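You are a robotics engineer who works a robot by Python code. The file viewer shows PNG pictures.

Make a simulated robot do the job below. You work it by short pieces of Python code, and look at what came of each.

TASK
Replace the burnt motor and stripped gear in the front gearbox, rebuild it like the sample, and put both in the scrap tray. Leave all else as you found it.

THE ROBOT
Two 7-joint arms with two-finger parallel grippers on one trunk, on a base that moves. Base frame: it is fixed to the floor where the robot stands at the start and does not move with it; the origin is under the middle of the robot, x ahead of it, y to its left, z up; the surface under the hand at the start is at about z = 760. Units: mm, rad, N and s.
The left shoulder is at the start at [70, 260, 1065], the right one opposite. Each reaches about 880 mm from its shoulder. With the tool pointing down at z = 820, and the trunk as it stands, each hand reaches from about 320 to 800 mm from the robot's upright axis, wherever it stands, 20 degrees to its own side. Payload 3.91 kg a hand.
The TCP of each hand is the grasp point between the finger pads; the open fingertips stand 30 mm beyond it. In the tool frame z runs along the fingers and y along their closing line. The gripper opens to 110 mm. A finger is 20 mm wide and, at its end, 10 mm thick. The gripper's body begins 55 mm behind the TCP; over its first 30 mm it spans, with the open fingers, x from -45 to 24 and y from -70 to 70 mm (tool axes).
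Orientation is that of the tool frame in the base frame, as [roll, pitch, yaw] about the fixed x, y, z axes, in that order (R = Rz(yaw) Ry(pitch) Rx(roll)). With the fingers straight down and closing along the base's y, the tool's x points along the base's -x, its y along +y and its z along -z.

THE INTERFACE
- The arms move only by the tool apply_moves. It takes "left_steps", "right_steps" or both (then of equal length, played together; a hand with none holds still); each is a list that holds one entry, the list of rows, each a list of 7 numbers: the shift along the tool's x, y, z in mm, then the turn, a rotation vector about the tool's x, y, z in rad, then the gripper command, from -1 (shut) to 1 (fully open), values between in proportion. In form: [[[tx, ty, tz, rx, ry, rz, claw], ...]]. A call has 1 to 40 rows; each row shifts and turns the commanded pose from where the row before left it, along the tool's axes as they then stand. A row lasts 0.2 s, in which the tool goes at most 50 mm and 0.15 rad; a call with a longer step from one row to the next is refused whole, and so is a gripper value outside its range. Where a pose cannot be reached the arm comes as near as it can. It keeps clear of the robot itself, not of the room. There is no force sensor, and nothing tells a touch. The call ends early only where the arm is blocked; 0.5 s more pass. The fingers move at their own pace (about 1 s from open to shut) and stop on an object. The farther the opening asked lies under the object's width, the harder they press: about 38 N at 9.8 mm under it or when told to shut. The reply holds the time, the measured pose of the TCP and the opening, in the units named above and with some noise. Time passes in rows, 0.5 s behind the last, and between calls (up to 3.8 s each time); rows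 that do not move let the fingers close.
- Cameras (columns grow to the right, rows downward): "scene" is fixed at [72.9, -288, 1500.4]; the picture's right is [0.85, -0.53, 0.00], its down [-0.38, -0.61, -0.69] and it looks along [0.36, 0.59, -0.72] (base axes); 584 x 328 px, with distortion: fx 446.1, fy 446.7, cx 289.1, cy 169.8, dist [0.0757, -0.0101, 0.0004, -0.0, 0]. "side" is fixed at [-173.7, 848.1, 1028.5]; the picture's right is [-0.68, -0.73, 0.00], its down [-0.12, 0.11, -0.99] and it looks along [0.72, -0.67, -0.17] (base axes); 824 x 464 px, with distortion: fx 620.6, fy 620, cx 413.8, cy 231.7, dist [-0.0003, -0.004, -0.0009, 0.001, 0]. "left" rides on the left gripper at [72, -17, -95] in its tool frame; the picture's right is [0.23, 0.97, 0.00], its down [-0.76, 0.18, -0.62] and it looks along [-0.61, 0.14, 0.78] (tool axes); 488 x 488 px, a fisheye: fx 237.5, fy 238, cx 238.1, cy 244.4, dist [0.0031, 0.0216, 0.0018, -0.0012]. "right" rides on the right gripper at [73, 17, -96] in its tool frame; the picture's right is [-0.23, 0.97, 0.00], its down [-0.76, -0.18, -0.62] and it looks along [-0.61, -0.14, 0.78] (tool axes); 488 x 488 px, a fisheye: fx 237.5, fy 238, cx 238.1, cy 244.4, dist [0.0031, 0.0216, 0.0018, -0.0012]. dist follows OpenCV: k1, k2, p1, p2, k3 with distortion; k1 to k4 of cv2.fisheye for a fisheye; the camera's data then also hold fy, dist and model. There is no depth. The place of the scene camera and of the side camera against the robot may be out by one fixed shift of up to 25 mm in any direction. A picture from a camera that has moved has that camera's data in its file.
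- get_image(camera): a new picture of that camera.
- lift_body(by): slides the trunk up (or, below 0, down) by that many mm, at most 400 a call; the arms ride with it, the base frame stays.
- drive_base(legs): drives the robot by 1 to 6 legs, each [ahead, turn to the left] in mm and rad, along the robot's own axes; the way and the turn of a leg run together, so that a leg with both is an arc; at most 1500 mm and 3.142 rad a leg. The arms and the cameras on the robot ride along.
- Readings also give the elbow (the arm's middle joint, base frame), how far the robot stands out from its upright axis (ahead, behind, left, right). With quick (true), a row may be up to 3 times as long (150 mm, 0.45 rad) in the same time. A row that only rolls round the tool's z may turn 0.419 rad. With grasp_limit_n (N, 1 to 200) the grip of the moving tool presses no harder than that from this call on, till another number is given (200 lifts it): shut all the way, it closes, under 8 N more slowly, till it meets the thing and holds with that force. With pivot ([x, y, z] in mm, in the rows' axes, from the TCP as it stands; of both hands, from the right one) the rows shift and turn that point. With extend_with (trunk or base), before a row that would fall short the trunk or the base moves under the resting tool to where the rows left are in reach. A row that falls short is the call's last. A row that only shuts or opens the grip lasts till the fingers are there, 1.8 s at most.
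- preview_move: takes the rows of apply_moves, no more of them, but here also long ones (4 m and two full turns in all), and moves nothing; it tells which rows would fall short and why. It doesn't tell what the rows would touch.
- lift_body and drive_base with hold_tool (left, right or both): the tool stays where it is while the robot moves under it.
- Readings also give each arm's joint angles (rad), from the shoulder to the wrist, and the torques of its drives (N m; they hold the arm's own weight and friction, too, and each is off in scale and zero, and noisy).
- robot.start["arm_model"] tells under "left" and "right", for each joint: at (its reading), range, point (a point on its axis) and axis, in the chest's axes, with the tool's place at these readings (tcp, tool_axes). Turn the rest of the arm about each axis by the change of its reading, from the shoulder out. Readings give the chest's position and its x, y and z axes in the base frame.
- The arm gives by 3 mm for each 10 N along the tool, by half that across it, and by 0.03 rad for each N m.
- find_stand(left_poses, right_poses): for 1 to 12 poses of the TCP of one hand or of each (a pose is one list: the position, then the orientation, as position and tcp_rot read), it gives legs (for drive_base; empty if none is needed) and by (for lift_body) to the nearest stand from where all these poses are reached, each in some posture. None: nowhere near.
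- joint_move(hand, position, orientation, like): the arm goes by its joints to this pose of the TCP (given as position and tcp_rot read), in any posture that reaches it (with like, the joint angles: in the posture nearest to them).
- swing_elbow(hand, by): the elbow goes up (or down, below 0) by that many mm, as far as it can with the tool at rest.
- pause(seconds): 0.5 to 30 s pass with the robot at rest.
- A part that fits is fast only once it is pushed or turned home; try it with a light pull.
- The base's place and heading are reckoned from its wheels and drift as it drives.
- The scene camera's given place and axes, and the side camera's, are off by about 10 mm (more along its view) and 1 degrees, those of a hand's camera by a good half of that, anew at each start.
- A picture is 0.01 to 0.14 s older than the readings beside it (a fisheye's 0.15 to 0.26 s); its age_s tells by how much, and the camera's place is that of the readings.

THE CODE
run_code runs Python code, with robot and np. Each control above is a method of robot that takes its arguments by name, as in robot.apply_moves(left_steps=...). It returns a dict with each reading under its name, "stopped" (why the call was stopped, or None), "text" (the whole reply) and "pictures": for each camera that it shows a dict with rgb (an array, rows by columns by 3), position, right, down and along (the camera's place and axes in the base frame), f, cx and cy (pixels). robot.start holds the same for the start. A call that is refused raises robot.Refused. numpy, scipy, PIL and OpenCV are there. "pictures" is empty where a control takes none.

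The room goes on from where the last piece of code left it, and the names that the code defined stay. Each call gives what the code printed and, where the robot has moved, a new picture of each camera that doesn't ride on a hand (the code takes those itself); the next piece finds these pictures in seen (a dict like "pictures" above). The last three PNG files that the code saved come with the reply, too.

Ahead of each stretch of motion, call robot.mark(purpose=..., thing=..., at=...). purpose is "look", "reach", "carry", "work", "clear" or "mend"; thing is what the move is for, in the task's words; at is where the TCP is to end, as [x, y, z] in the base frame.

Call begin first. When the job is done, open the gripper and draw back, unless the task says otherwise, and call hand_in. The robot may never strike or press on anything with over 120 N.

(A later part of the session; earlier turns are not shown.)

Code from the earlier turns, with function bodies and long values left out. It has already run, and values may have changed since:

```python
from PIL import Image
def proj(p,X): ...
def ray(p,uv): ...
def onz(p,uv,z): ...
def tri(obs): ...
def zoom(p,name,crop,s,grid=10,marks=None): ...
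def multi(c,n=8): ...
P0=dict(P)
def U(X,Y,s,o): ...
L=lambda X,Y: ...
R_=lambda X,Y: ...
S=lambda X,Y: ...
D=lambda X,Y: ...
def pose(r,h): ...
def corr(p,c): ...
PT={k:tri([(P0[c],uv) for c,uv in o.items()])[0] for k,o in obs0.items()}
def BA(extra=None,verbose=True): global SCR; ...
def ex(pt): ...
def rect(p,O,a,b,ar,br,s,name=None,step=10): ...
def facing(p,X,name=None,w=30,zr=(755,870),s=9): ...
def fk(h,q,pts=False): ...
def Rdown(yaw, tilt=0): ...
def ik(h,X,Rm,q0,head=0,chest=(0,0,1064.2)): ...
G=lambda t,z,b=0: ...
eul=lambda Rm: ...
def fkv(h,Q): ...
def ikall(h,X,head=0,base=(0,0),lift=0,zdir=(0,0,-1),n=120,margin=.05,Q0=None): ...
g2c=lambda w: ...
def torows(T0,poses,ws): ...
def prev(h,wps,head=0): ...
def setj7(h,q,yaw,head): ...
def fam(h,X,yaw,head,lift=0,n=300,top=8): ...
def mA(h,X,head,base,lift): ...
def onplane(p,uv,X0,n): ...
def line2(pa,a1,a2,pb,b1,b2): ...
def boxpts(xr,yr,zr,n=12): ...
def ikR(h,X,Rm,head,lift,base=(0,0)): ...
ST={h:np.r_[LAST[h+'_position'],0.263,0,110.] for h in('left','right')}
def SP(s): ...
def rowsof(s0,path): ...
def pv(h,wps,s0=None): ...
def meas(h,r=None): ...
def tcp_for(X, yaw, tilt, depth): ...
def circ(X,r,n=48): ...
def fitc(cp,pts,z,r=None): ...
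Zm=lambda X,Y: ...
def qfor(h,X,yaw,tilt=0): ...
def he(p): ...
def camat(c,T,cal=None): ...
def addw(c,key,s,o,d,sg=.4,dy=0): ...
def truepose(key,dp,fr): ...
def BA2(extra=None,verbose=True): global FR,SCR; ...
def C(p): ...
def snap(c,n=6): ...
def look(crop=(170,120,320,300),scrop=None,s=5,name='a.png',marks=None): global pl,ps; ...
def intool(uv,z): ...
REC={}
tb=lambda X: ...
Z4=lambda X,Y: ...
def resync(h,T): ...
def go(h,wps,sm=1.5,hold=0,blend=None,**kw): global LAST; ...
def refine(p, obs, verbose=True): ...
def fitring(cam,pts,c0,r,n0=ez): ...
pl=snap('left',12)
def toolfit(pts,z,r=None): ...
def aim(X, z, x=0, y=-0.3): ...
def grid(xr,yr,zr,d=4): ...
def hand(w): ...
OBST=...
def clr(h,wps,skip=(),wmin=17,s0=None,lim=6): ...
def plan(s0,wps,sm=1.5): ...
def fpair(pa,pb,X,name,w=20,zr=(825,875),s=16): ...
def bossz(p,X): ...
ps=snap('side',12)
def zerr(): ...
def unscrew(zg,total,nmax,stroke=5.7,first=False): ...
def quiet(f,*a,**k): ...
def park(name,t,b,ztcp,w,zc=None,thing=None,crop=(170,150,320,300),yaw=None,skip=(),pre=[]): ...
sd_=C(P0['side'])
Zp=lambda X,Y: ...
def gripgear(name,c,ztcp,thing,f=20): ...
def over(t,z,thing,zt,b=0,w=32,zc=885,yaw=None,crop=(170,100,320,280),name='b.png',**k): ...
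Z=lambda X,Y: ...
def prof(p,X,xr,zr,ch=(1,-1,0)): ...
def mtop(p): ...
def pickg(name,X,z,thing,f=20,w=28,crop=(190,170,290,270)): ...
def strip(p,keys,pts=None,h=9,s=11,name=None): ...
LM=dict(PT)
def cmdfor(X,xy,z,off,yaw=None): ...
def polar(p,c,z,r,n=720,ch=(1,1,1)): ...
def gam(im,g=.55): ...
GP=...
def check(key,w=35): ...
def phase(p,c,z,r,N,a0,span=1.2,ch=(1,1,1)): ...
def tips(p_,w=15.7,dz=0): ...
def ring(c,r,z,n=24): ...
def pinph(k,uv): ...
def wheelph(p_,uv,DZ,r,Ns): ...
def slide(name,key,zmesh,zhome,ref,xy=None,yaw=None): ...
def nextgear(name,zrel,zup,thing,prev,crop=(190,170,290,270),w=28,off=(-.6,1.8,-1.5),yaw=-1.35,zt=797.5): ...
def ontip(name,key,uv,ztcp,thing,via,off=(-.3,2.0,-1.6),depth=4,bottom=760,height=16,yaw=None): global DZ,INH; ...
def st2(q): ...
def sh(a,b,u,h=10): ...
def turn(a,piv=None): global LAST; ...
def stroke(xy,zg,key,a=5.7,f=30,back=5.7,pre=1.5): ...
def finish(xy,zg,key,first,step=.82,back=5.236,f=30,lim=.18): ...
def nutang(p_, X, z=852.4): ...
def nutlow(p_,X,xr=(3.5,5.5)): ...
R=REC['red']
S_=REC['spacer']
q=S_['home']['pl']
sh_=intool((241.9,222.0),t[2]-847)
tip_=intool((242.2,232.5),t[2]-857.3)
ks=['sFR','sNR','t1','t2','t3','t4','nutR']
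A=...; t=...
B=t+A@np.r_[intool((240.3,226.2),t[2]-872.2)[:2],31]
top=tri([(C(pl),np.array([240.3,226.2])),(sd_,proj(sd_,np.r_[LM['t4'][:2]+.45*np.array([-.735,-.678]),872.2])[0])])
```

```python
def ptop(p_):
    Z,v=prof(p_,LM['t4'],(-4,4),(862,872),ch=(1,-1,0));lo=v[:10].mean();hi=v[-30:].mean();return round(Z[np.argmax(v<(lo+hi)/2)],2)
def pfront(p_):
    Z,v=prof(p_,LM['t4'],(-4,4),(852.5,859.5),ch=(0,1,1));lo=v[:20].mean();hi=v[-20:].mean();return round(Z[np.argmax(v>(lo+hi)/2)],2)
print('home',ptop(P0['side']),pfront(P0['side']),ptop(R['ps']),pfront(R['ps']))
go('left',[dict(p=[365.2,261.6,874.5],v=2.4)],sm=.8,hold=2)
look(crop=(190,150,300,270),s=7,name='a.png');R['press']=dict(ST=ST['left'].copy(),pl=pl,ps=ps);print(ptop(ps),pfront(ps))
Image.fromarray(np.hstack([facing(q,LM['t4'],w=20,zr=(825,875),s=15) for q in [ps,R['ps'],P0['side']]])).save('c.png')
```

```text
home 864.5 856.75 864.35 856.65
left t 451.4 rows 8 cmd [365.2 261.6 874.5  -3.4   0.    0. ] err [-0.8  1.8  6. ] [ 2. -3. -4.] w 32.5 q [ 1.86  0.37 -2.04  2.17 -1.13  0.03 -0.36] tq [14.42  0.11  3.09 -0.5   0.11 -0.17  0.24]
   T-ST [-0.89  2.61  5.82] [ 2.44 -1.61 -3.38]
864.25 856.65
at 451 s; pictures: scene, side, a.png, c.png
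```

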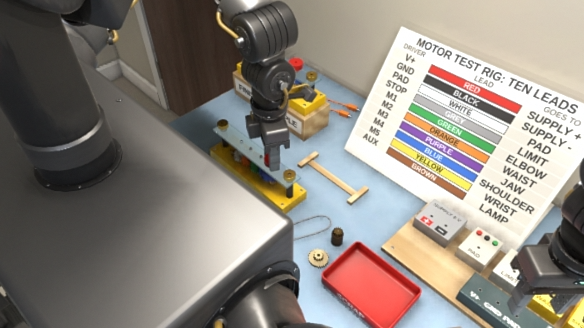

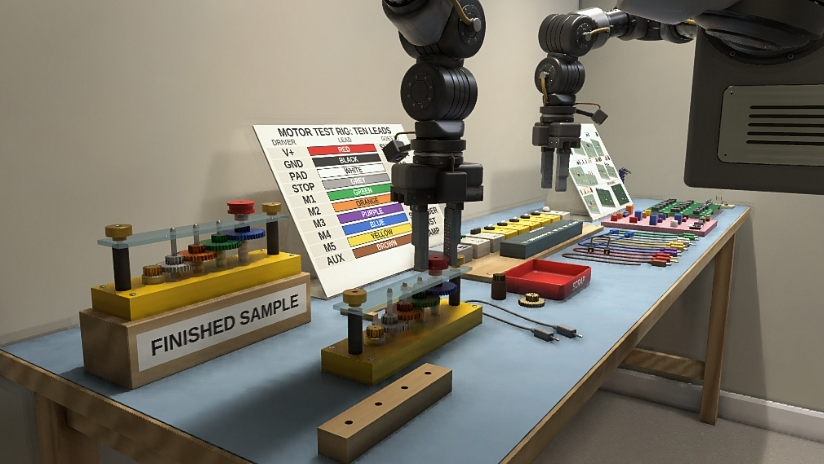

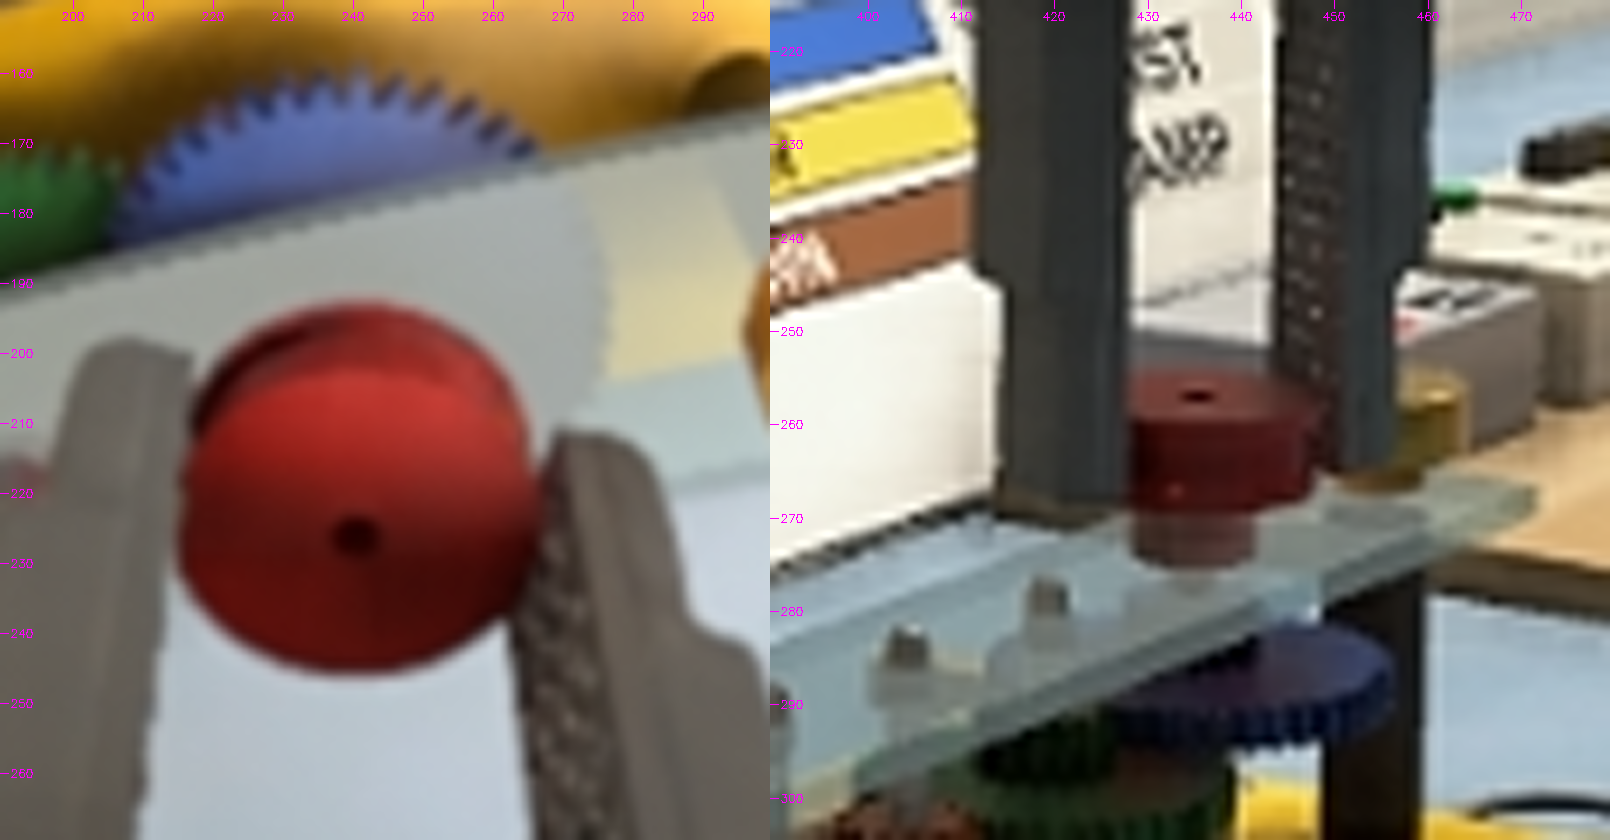

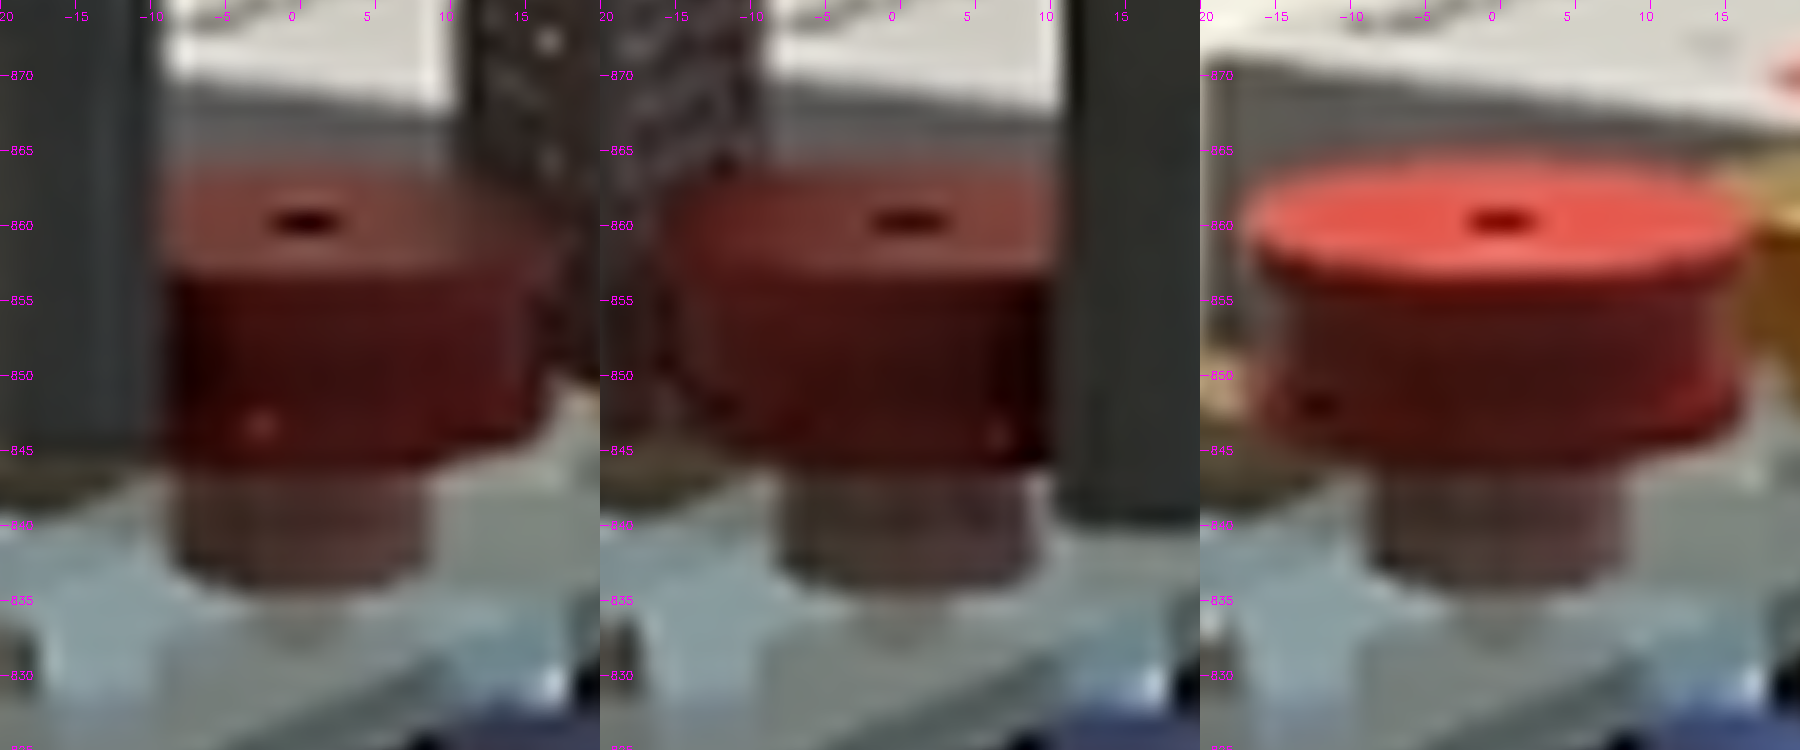

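```python
go('left',[dict(z=880.5,v=3),dict(z=882.9,v=1.2)],sm=.8,hold=1)
look(crop=(190,150,300,270),s=7,name='a.png');print(ptop(ps),pfront(ps))
Image.fromarray(gam(np.hstack([facing(q,LM['t4'],w=20,zr=(825,875),s=15) for q in [ps,R['press']['ps']]]),.7)).save('c.png')
```

```text
left t 452.8 rows 6 cmd [365.2 261.6 882.9  -3.4   0.    0. ] err [-0.5  2.  -1.4] [-2.  0. -2.] w 32.5 q [ 1.86  0.38 -2.03  2.17 -1.13  0.04 -0.36] tq [20.51  0.33  6.53 -1.78 -0.35  0.12  0.19]
   T-ST [-0.44  2.84 -2.02] [-1.34  1.43 -2.59]
865.5 857.85
at 453 s; pictures: scene, side, a.png, c.png
```

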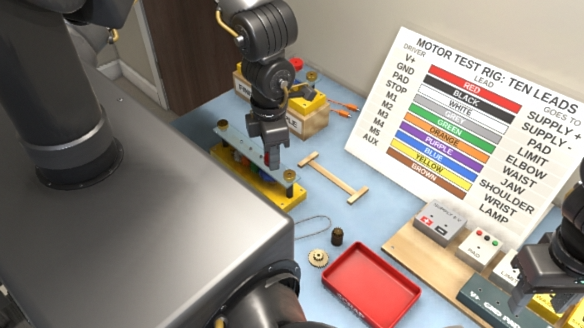

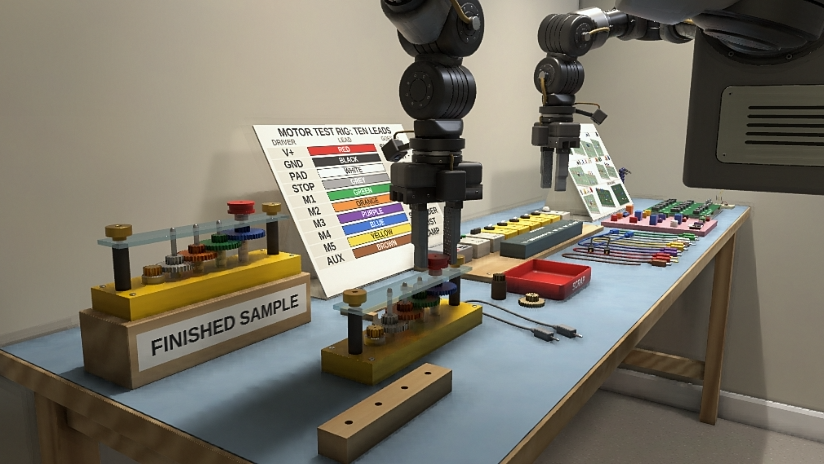

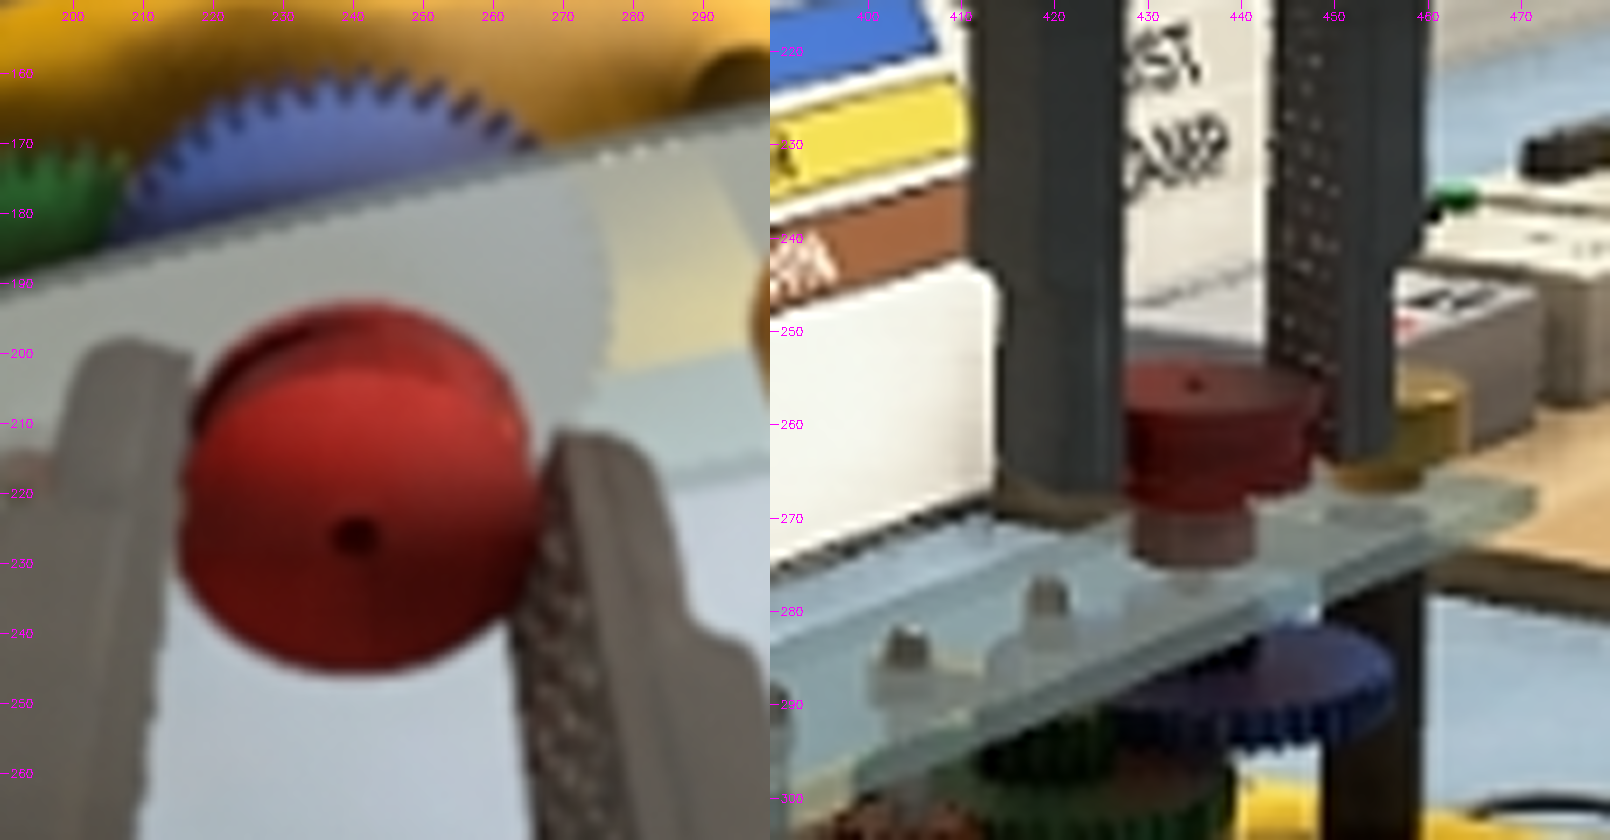

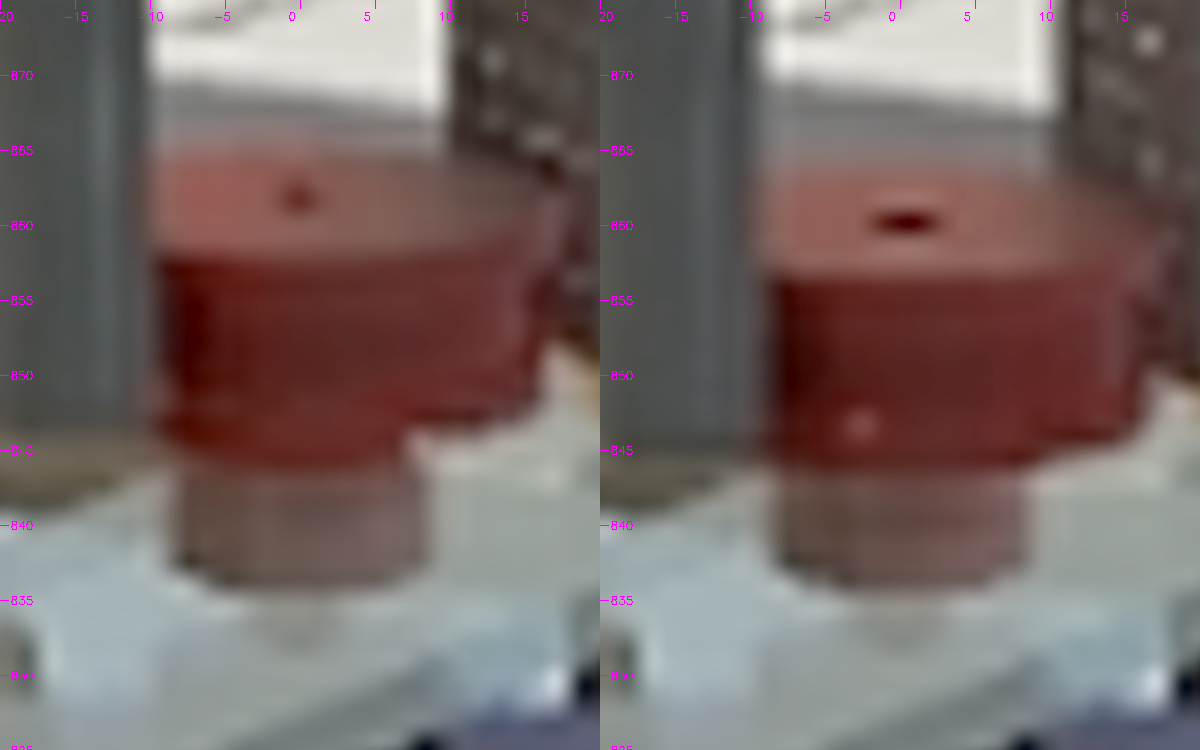

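```python
go('left',[dict(z=889,v=2.5)],sm=.8,hold=1)
look(crop=(215,200,265,250),s=16,name='a.png');R['pull']=dict(ST=ST['left'].copy(),pl=pl,ps=ps)
Image.fromarray(gam(np.hstack([facing(q,LM['t4'],w=20,zr=(825,875),s=15) for q in [ps,R['pick']['ps']]]),.7)).save('c.png')
Image.fromarray(gam(np.hstack([zoom(q,None,(228,214,253,239),24,5) for q in(pl,R['press']['pl'],R['pick']['pl'])]),.45)).save('b.png')
```

```text
left t 453.9 rows 5 cmd [365.2 261.6 889.   -3.4   0.    0. ] err [0.1 3.1 0.7] [ 1. -0. -2.] w 32.5 q [ 1.88  0.38 -2.02  2.18 -1.14  0.06 -0.35] tq [19.5   1.03  6.33 -1.71 -0.24  0.    0.19]
   T-ST [-0.29  3.42  0.44] [-0.22  0.62 -2.32]
at 454 s; pictures: scene, side, a.png, c.png, b.png
```

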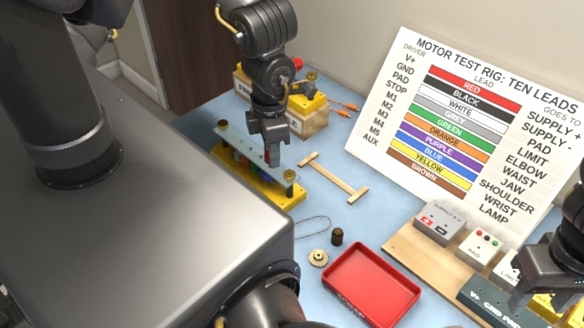

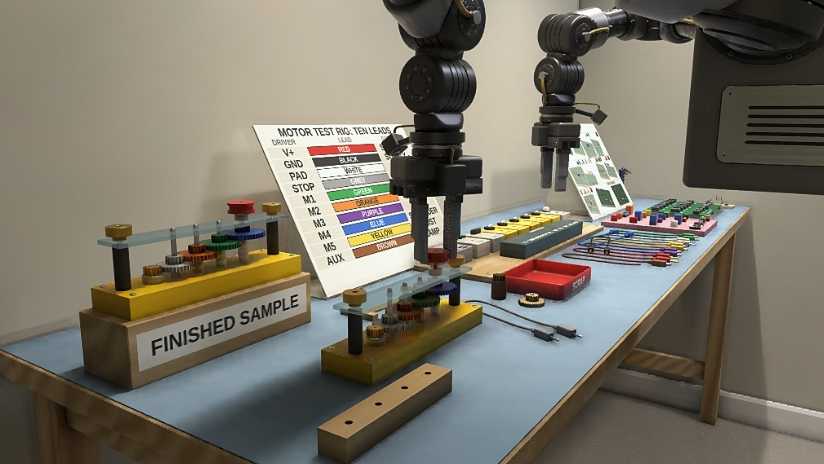

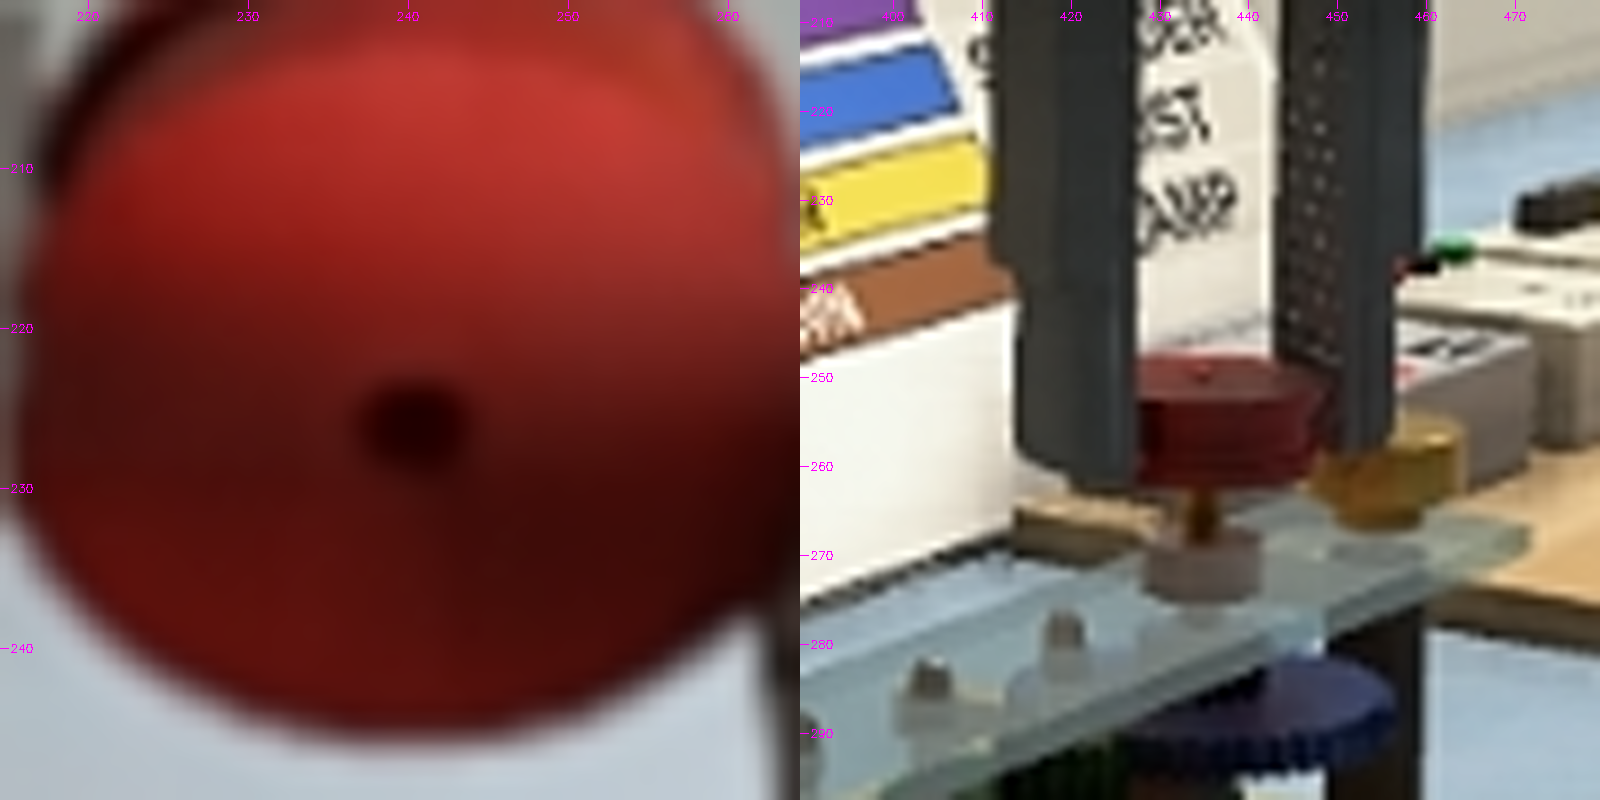

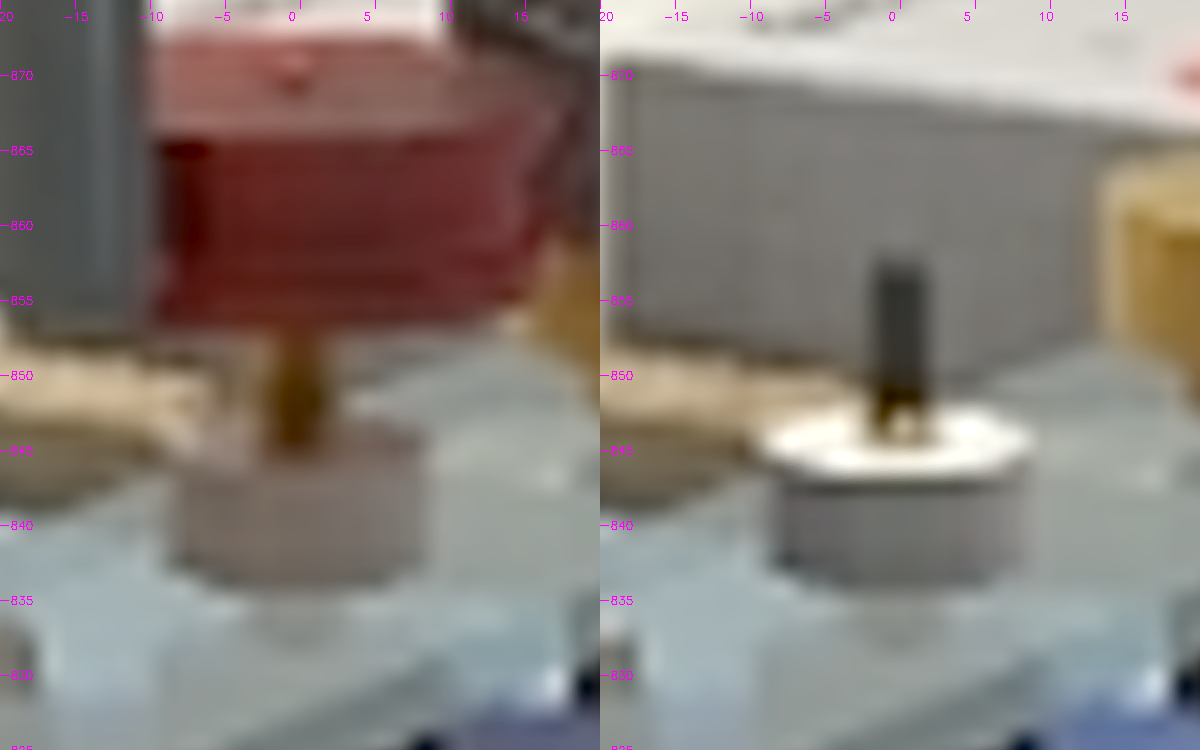

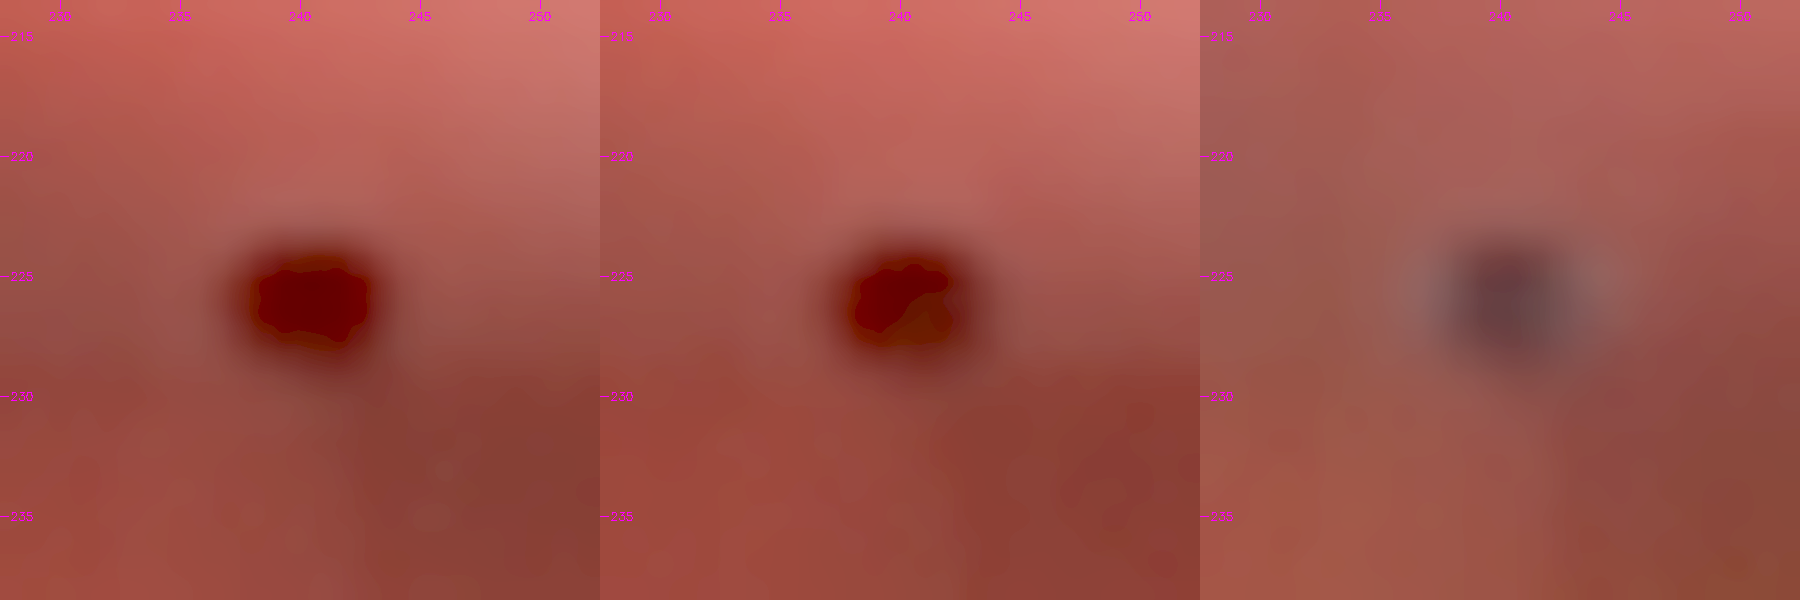

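```python
go('left',[dict(z=881.5,v=3)],sm=.6);e=zerr();print(e)
if e<1: go('left',[dict(z=876,v=2.8)],sm=.6,hold=1)
look(crop=(190,150,300,270),s=7,name='a.png');print(ptop(ps),pfront(ps))
Image.fromarray(np.hstack([facing(q,LM['t4'],w=20,zr=(825,875),s=15) for q in [ps,R['press']['ps'],P0['side']]])).save('c.png')
```

```text
left t 455.0 rows 4 cmd [365.2 261.6 881.5  -3.4   0.    0. ] err [ 0.   1.3 -0.4] [ 1. -0. -2.] w 32.5 q [ 1.86  0.38 -2.03  2.17 -1.13  0.04 -0.36] tq [19.53  0.39  6.79 -1.44 -0.11 -0.11  0.2 ]
-0.6407667613843842
left t 455.9 rows 4 cmd [365.2 261.6 876.   -3.4   0.    0. ] err [-0.4  2.2  3.4] [ 3. -2. -3.] w 32.5 q [ 1.86  0.38 -2.03  2.17 -1.14  0.03 -0.36] tq [15.01  0.49  3.87 -0.77  0.12 -0.1   0.26]
   T-ST [-0.5   3.63  3.49] [ 2.59 -1.68 -3.7 ]
864.25 856.65
at 456 s; pictures: scene, side, a.png, c.png
```

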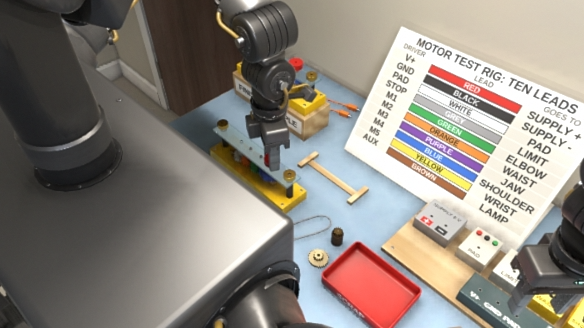

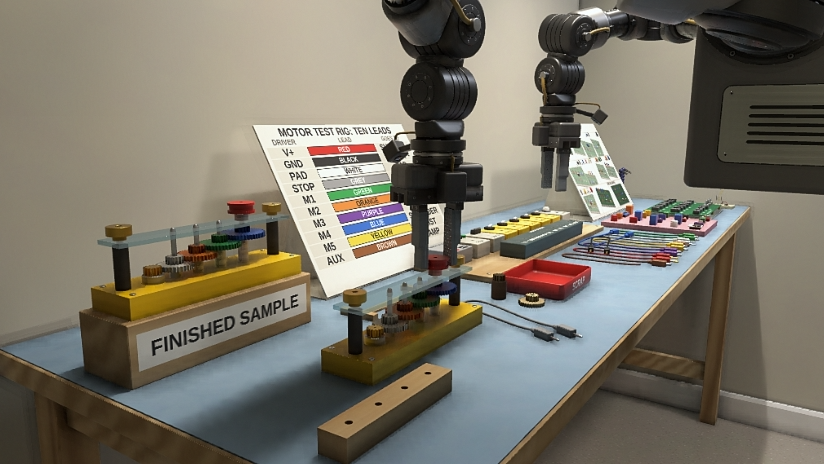

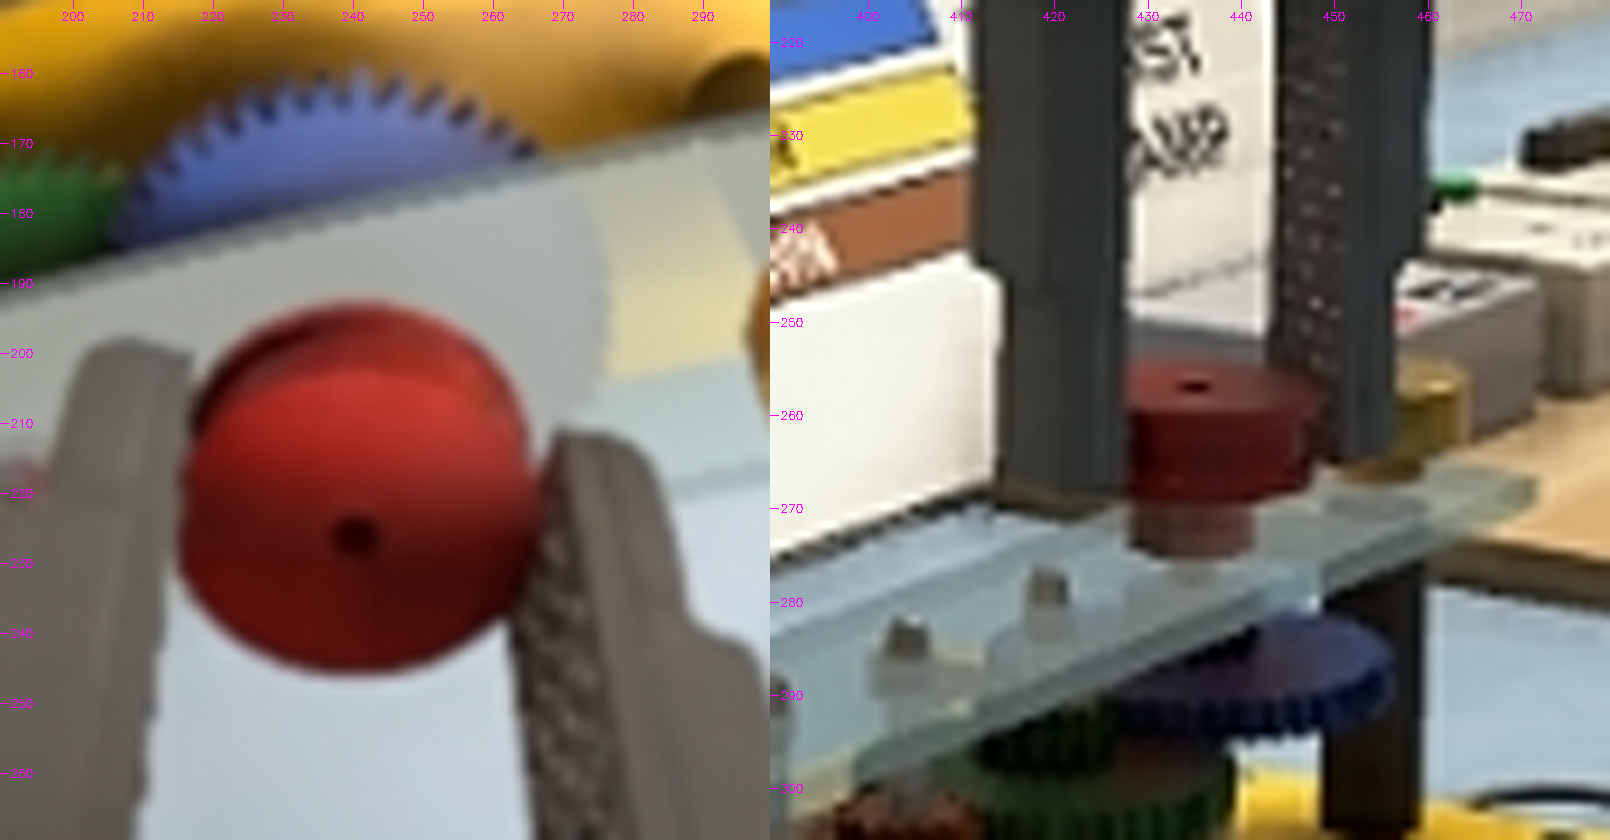

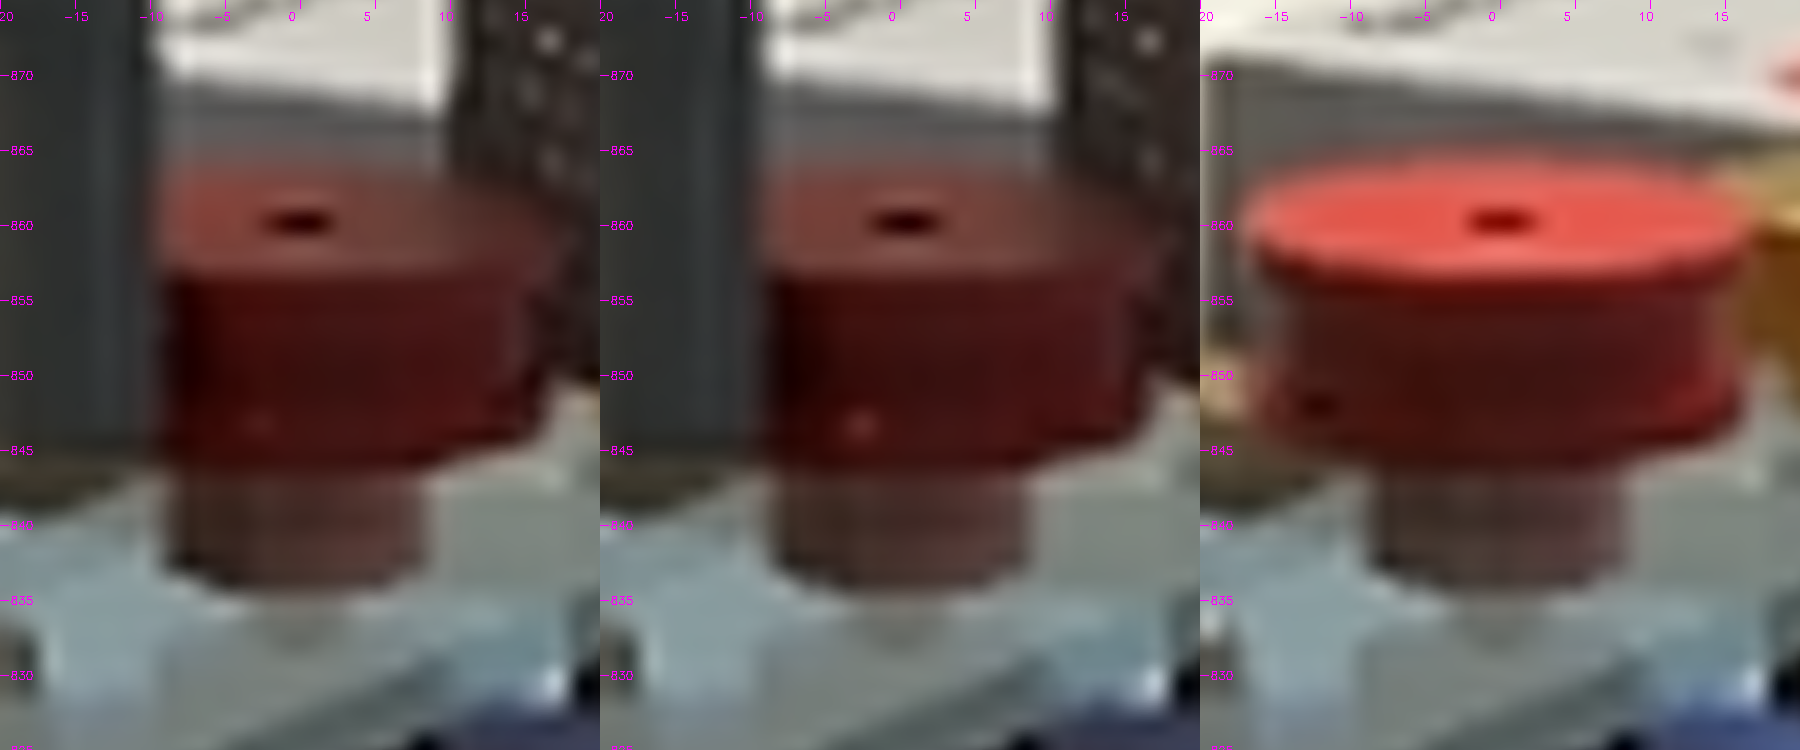

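```python
GP['burnt']=np.array([405.7,77.15,797.3])
q=REC['old']['park']['pl'];GP['old']=onz(C(q),np.array([239.5,226.3]),776);print(GP['old'],REC['old']['park']['ST'])
TC=np.array([(328,17),(425,44),(460,-94),(363,-118)],float);print([tb(np.r_[c,785]) for c in TC])
qb=REC['burnt']['park']['pl']
sc=snap('scene')
a=rect(qb,np.array([400,-10,785.]),np.array([1.,0,0]),np.array([0,1.,0]),(-110,110),(-130,110),3.6,None,20)
b=rect(sc,np.array([400,-10,785.]),np.array([1.,0,0]),np.array([0,1.,0]),(-110,110),(-130,110),3.6,None,20)
Image.fromarray(np.hstack([a,b])).save('a.png')
zoom(q,'b.png',(215,200,265,250),12,5)
for yaw in(-3.4,-2.6):
  for pt in((362,-12,803),(408,2,816),(385,-30,803)):
    W=[dict(z=910),dict(p=(400,77,880),yaw=yaw),dict(p=(400,77,812)),dict(p=(400,77,850)),dict(p=(pt[0],pt[1],850)),dict(p=pt)]
    print(yaw,pt,end=' ');pv('left',W)
```

```text
[351.62  64.49 776.  ] [351.53  64.99 799.7   -1.35   0.    30.  ]
[array([398.23, -91.27, 785.  ]), array([393.26,   9.3 , 785.  ]), array([535.58,  13.04, 785.  ]), array([537.62, -86.87, 785.  ])]
-3.4 (362, -12, 803) 14 rows: every row is in reach
-3.4 (408, 2, 816) 13 rows: every row is in reach
-3.4 (385, -30, 803) 14 rows: every row is in reach
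-2.6 (362, -12, 803) 15 rows: every row is in reach
-2.6 (408, 2, 816) 14 rows: every row is in reach
-2.6 (385, -30, 803) 15 rows: every row is in reach
at 456 s; pictures: scene, side, a.png, b.png
```

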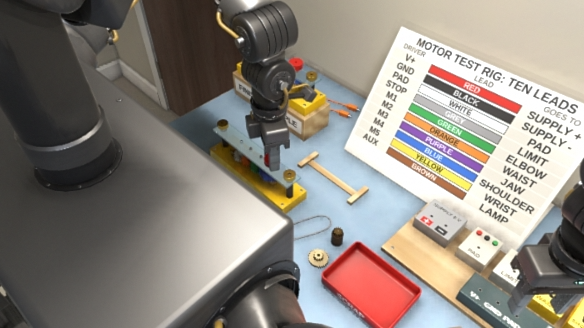

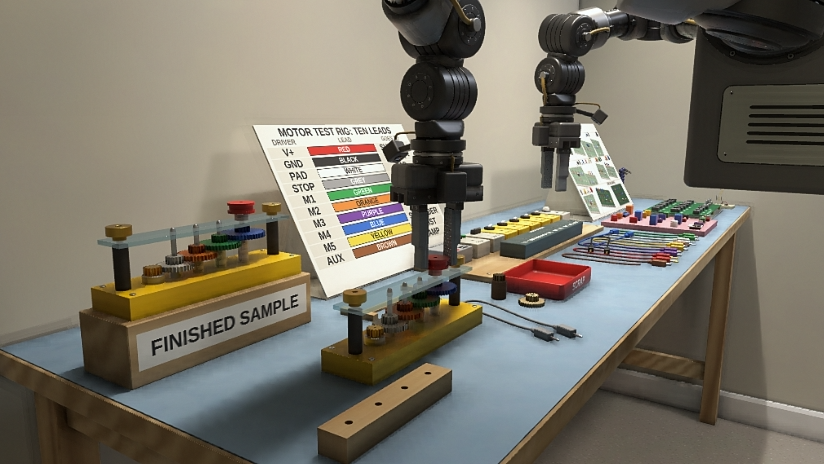

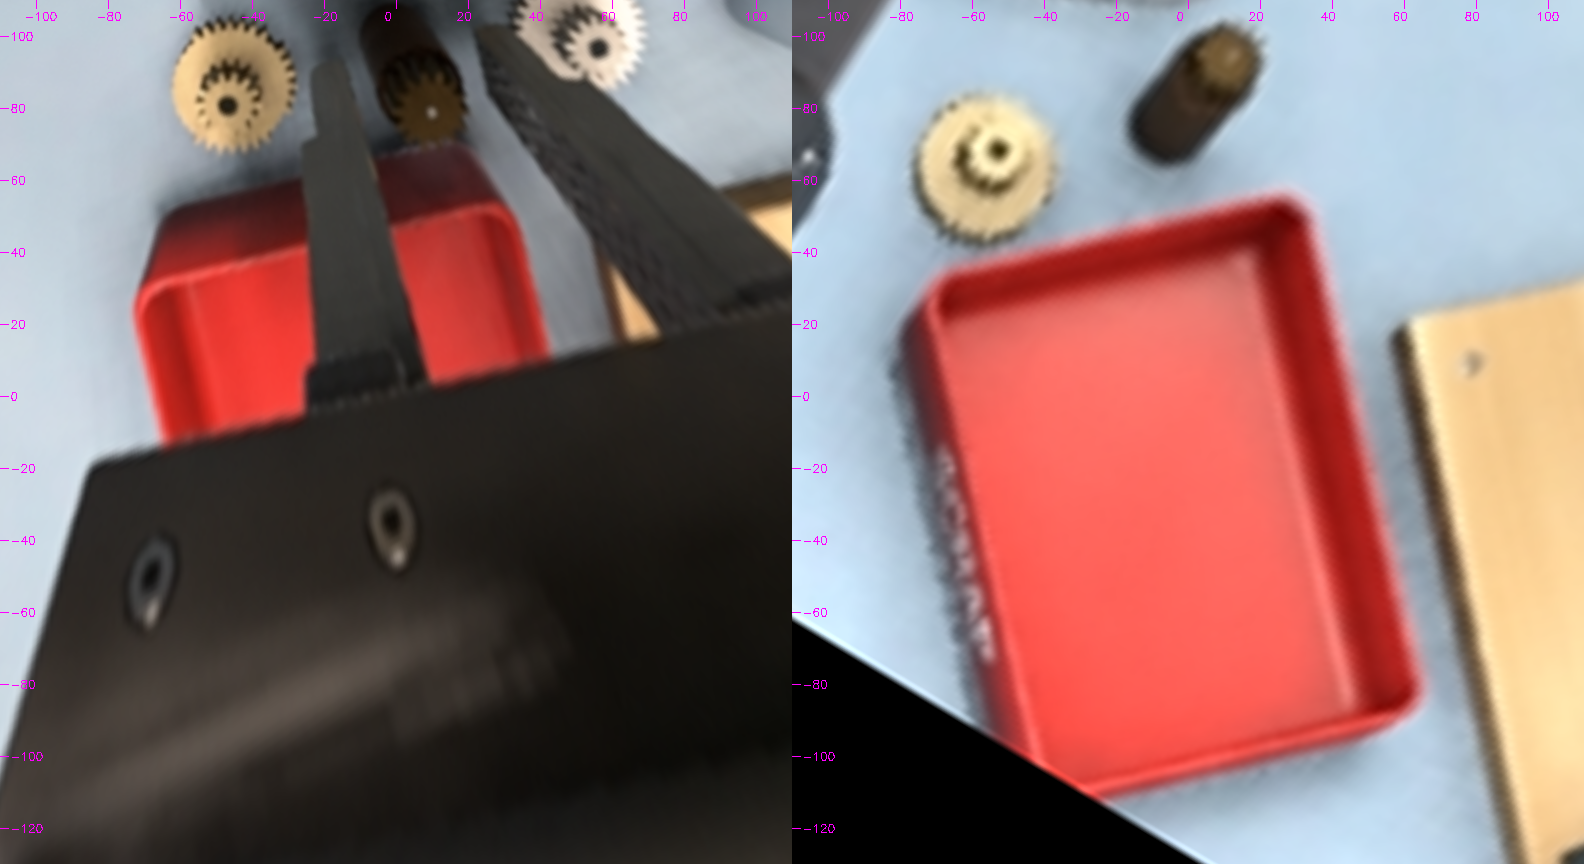

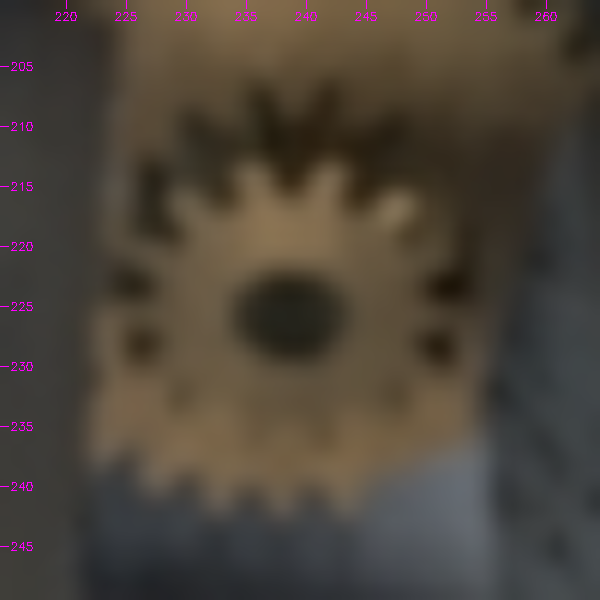

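```python
robot.mark(purpose='clear',thing='red pulley',at=[365.2,261.6,905])
go('left',[dict(z=880,w=0,n=1),dict(w=44,n=1)],sm=0)
look(crop=(190,150,300,270),s=7,name='b.png');print(ptop(ps),pfront(ps))
OBST['pulley']=(165.2,0,17,847,861)
OBST.pop('tray');OBST.update(trN=(390,396,-95,13,760,786),trF=(535,541,-92,16,760,786),trL=(390,541,8,16,760,786),trR=(390,541,-95,-86,760,786))
p=cmdfor(GP['burnt'],(0,-.3),810.5,(-.4,2.2,-1),-3.4);print(p)
W=[dict(d=(0,0,26),v=13),dict(p=G(260,905,0),v=34,w=33),dict(p=p+[0,0,45],v=32),dict(p=p+[0,0,12],v=16),dict(p=p,v=6)]
near=clr('left',W,skip=('burntp',),lim=8);assert all(v>2 for k,v in near.items())
robot.mark(purpose='reach',thing='burnt motor',at=list(p))
go('left',W,sm=1.3)
go('left',[dict(w=0,n=1)],sm=0,grasp_limit_n=30)
look(crop=(190,170,300,270),s=8,name='a.png');OBST.pop('burntp')
Image.fromarray(np.vstack([zoom(q,None,(315,240,490,390),6,10) for q in(ps,P0['side'])])).save('c.png')
```

```text
left t 456.8 rows 2 cmd [365.2 261.6 880.   -3.4   0.   44. ] err [-1.5  1.3 -1.3] [ 4.  0. -3.] w 43.9 q [ 1.85  0.38 -2.03  2.17 -1.14  0.02 -0.35] tq [19.13  0.91  6.21 -1.4  -0.17 -0.05  0.18]
   T-ST [-1.24  3.06 -1.94] [ 3.04  0.25 -3.15]
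864.3 856.75
[406.02  74.66 811.5 ]
   near: {'t3': 6.2, 'nutR': 6.8, 'pulley': 3.5, 'trN': 4.3}
left t 459.9 rows 14 cmd [406.02  74.66 811.5   -3.4    0.    33.  ] err [-1.02  3.74 -1.6 ] [ 3. -4. -3.] w 33.1 q [ 1.7  -0.15 -2.03  1.76 -1.09  0.03 -0.21] tq [19.69  1.66  6.95 -1.54 -0.15 -0.13  0.25]
left t 461.2 rows 1 cmd [406.02  74.66 811.5   -3.4    0.     0.  ] err [-0.72  3.44 -1.8 ] [ 3. -4. -1.] w 22.5 q [ 1.69 -0.15 -2.03  1.75 -1.09  0.03 -0.21] tq [20.07  1.59  6.68 -1.8  -0.09 -0.06  0.14]
   T-ST [-1.11  3.87 -1.52] [ 2.43 -3.41 -0.57]
at 461 s; pictures: scene, side, b.png, a.png, c.png
```

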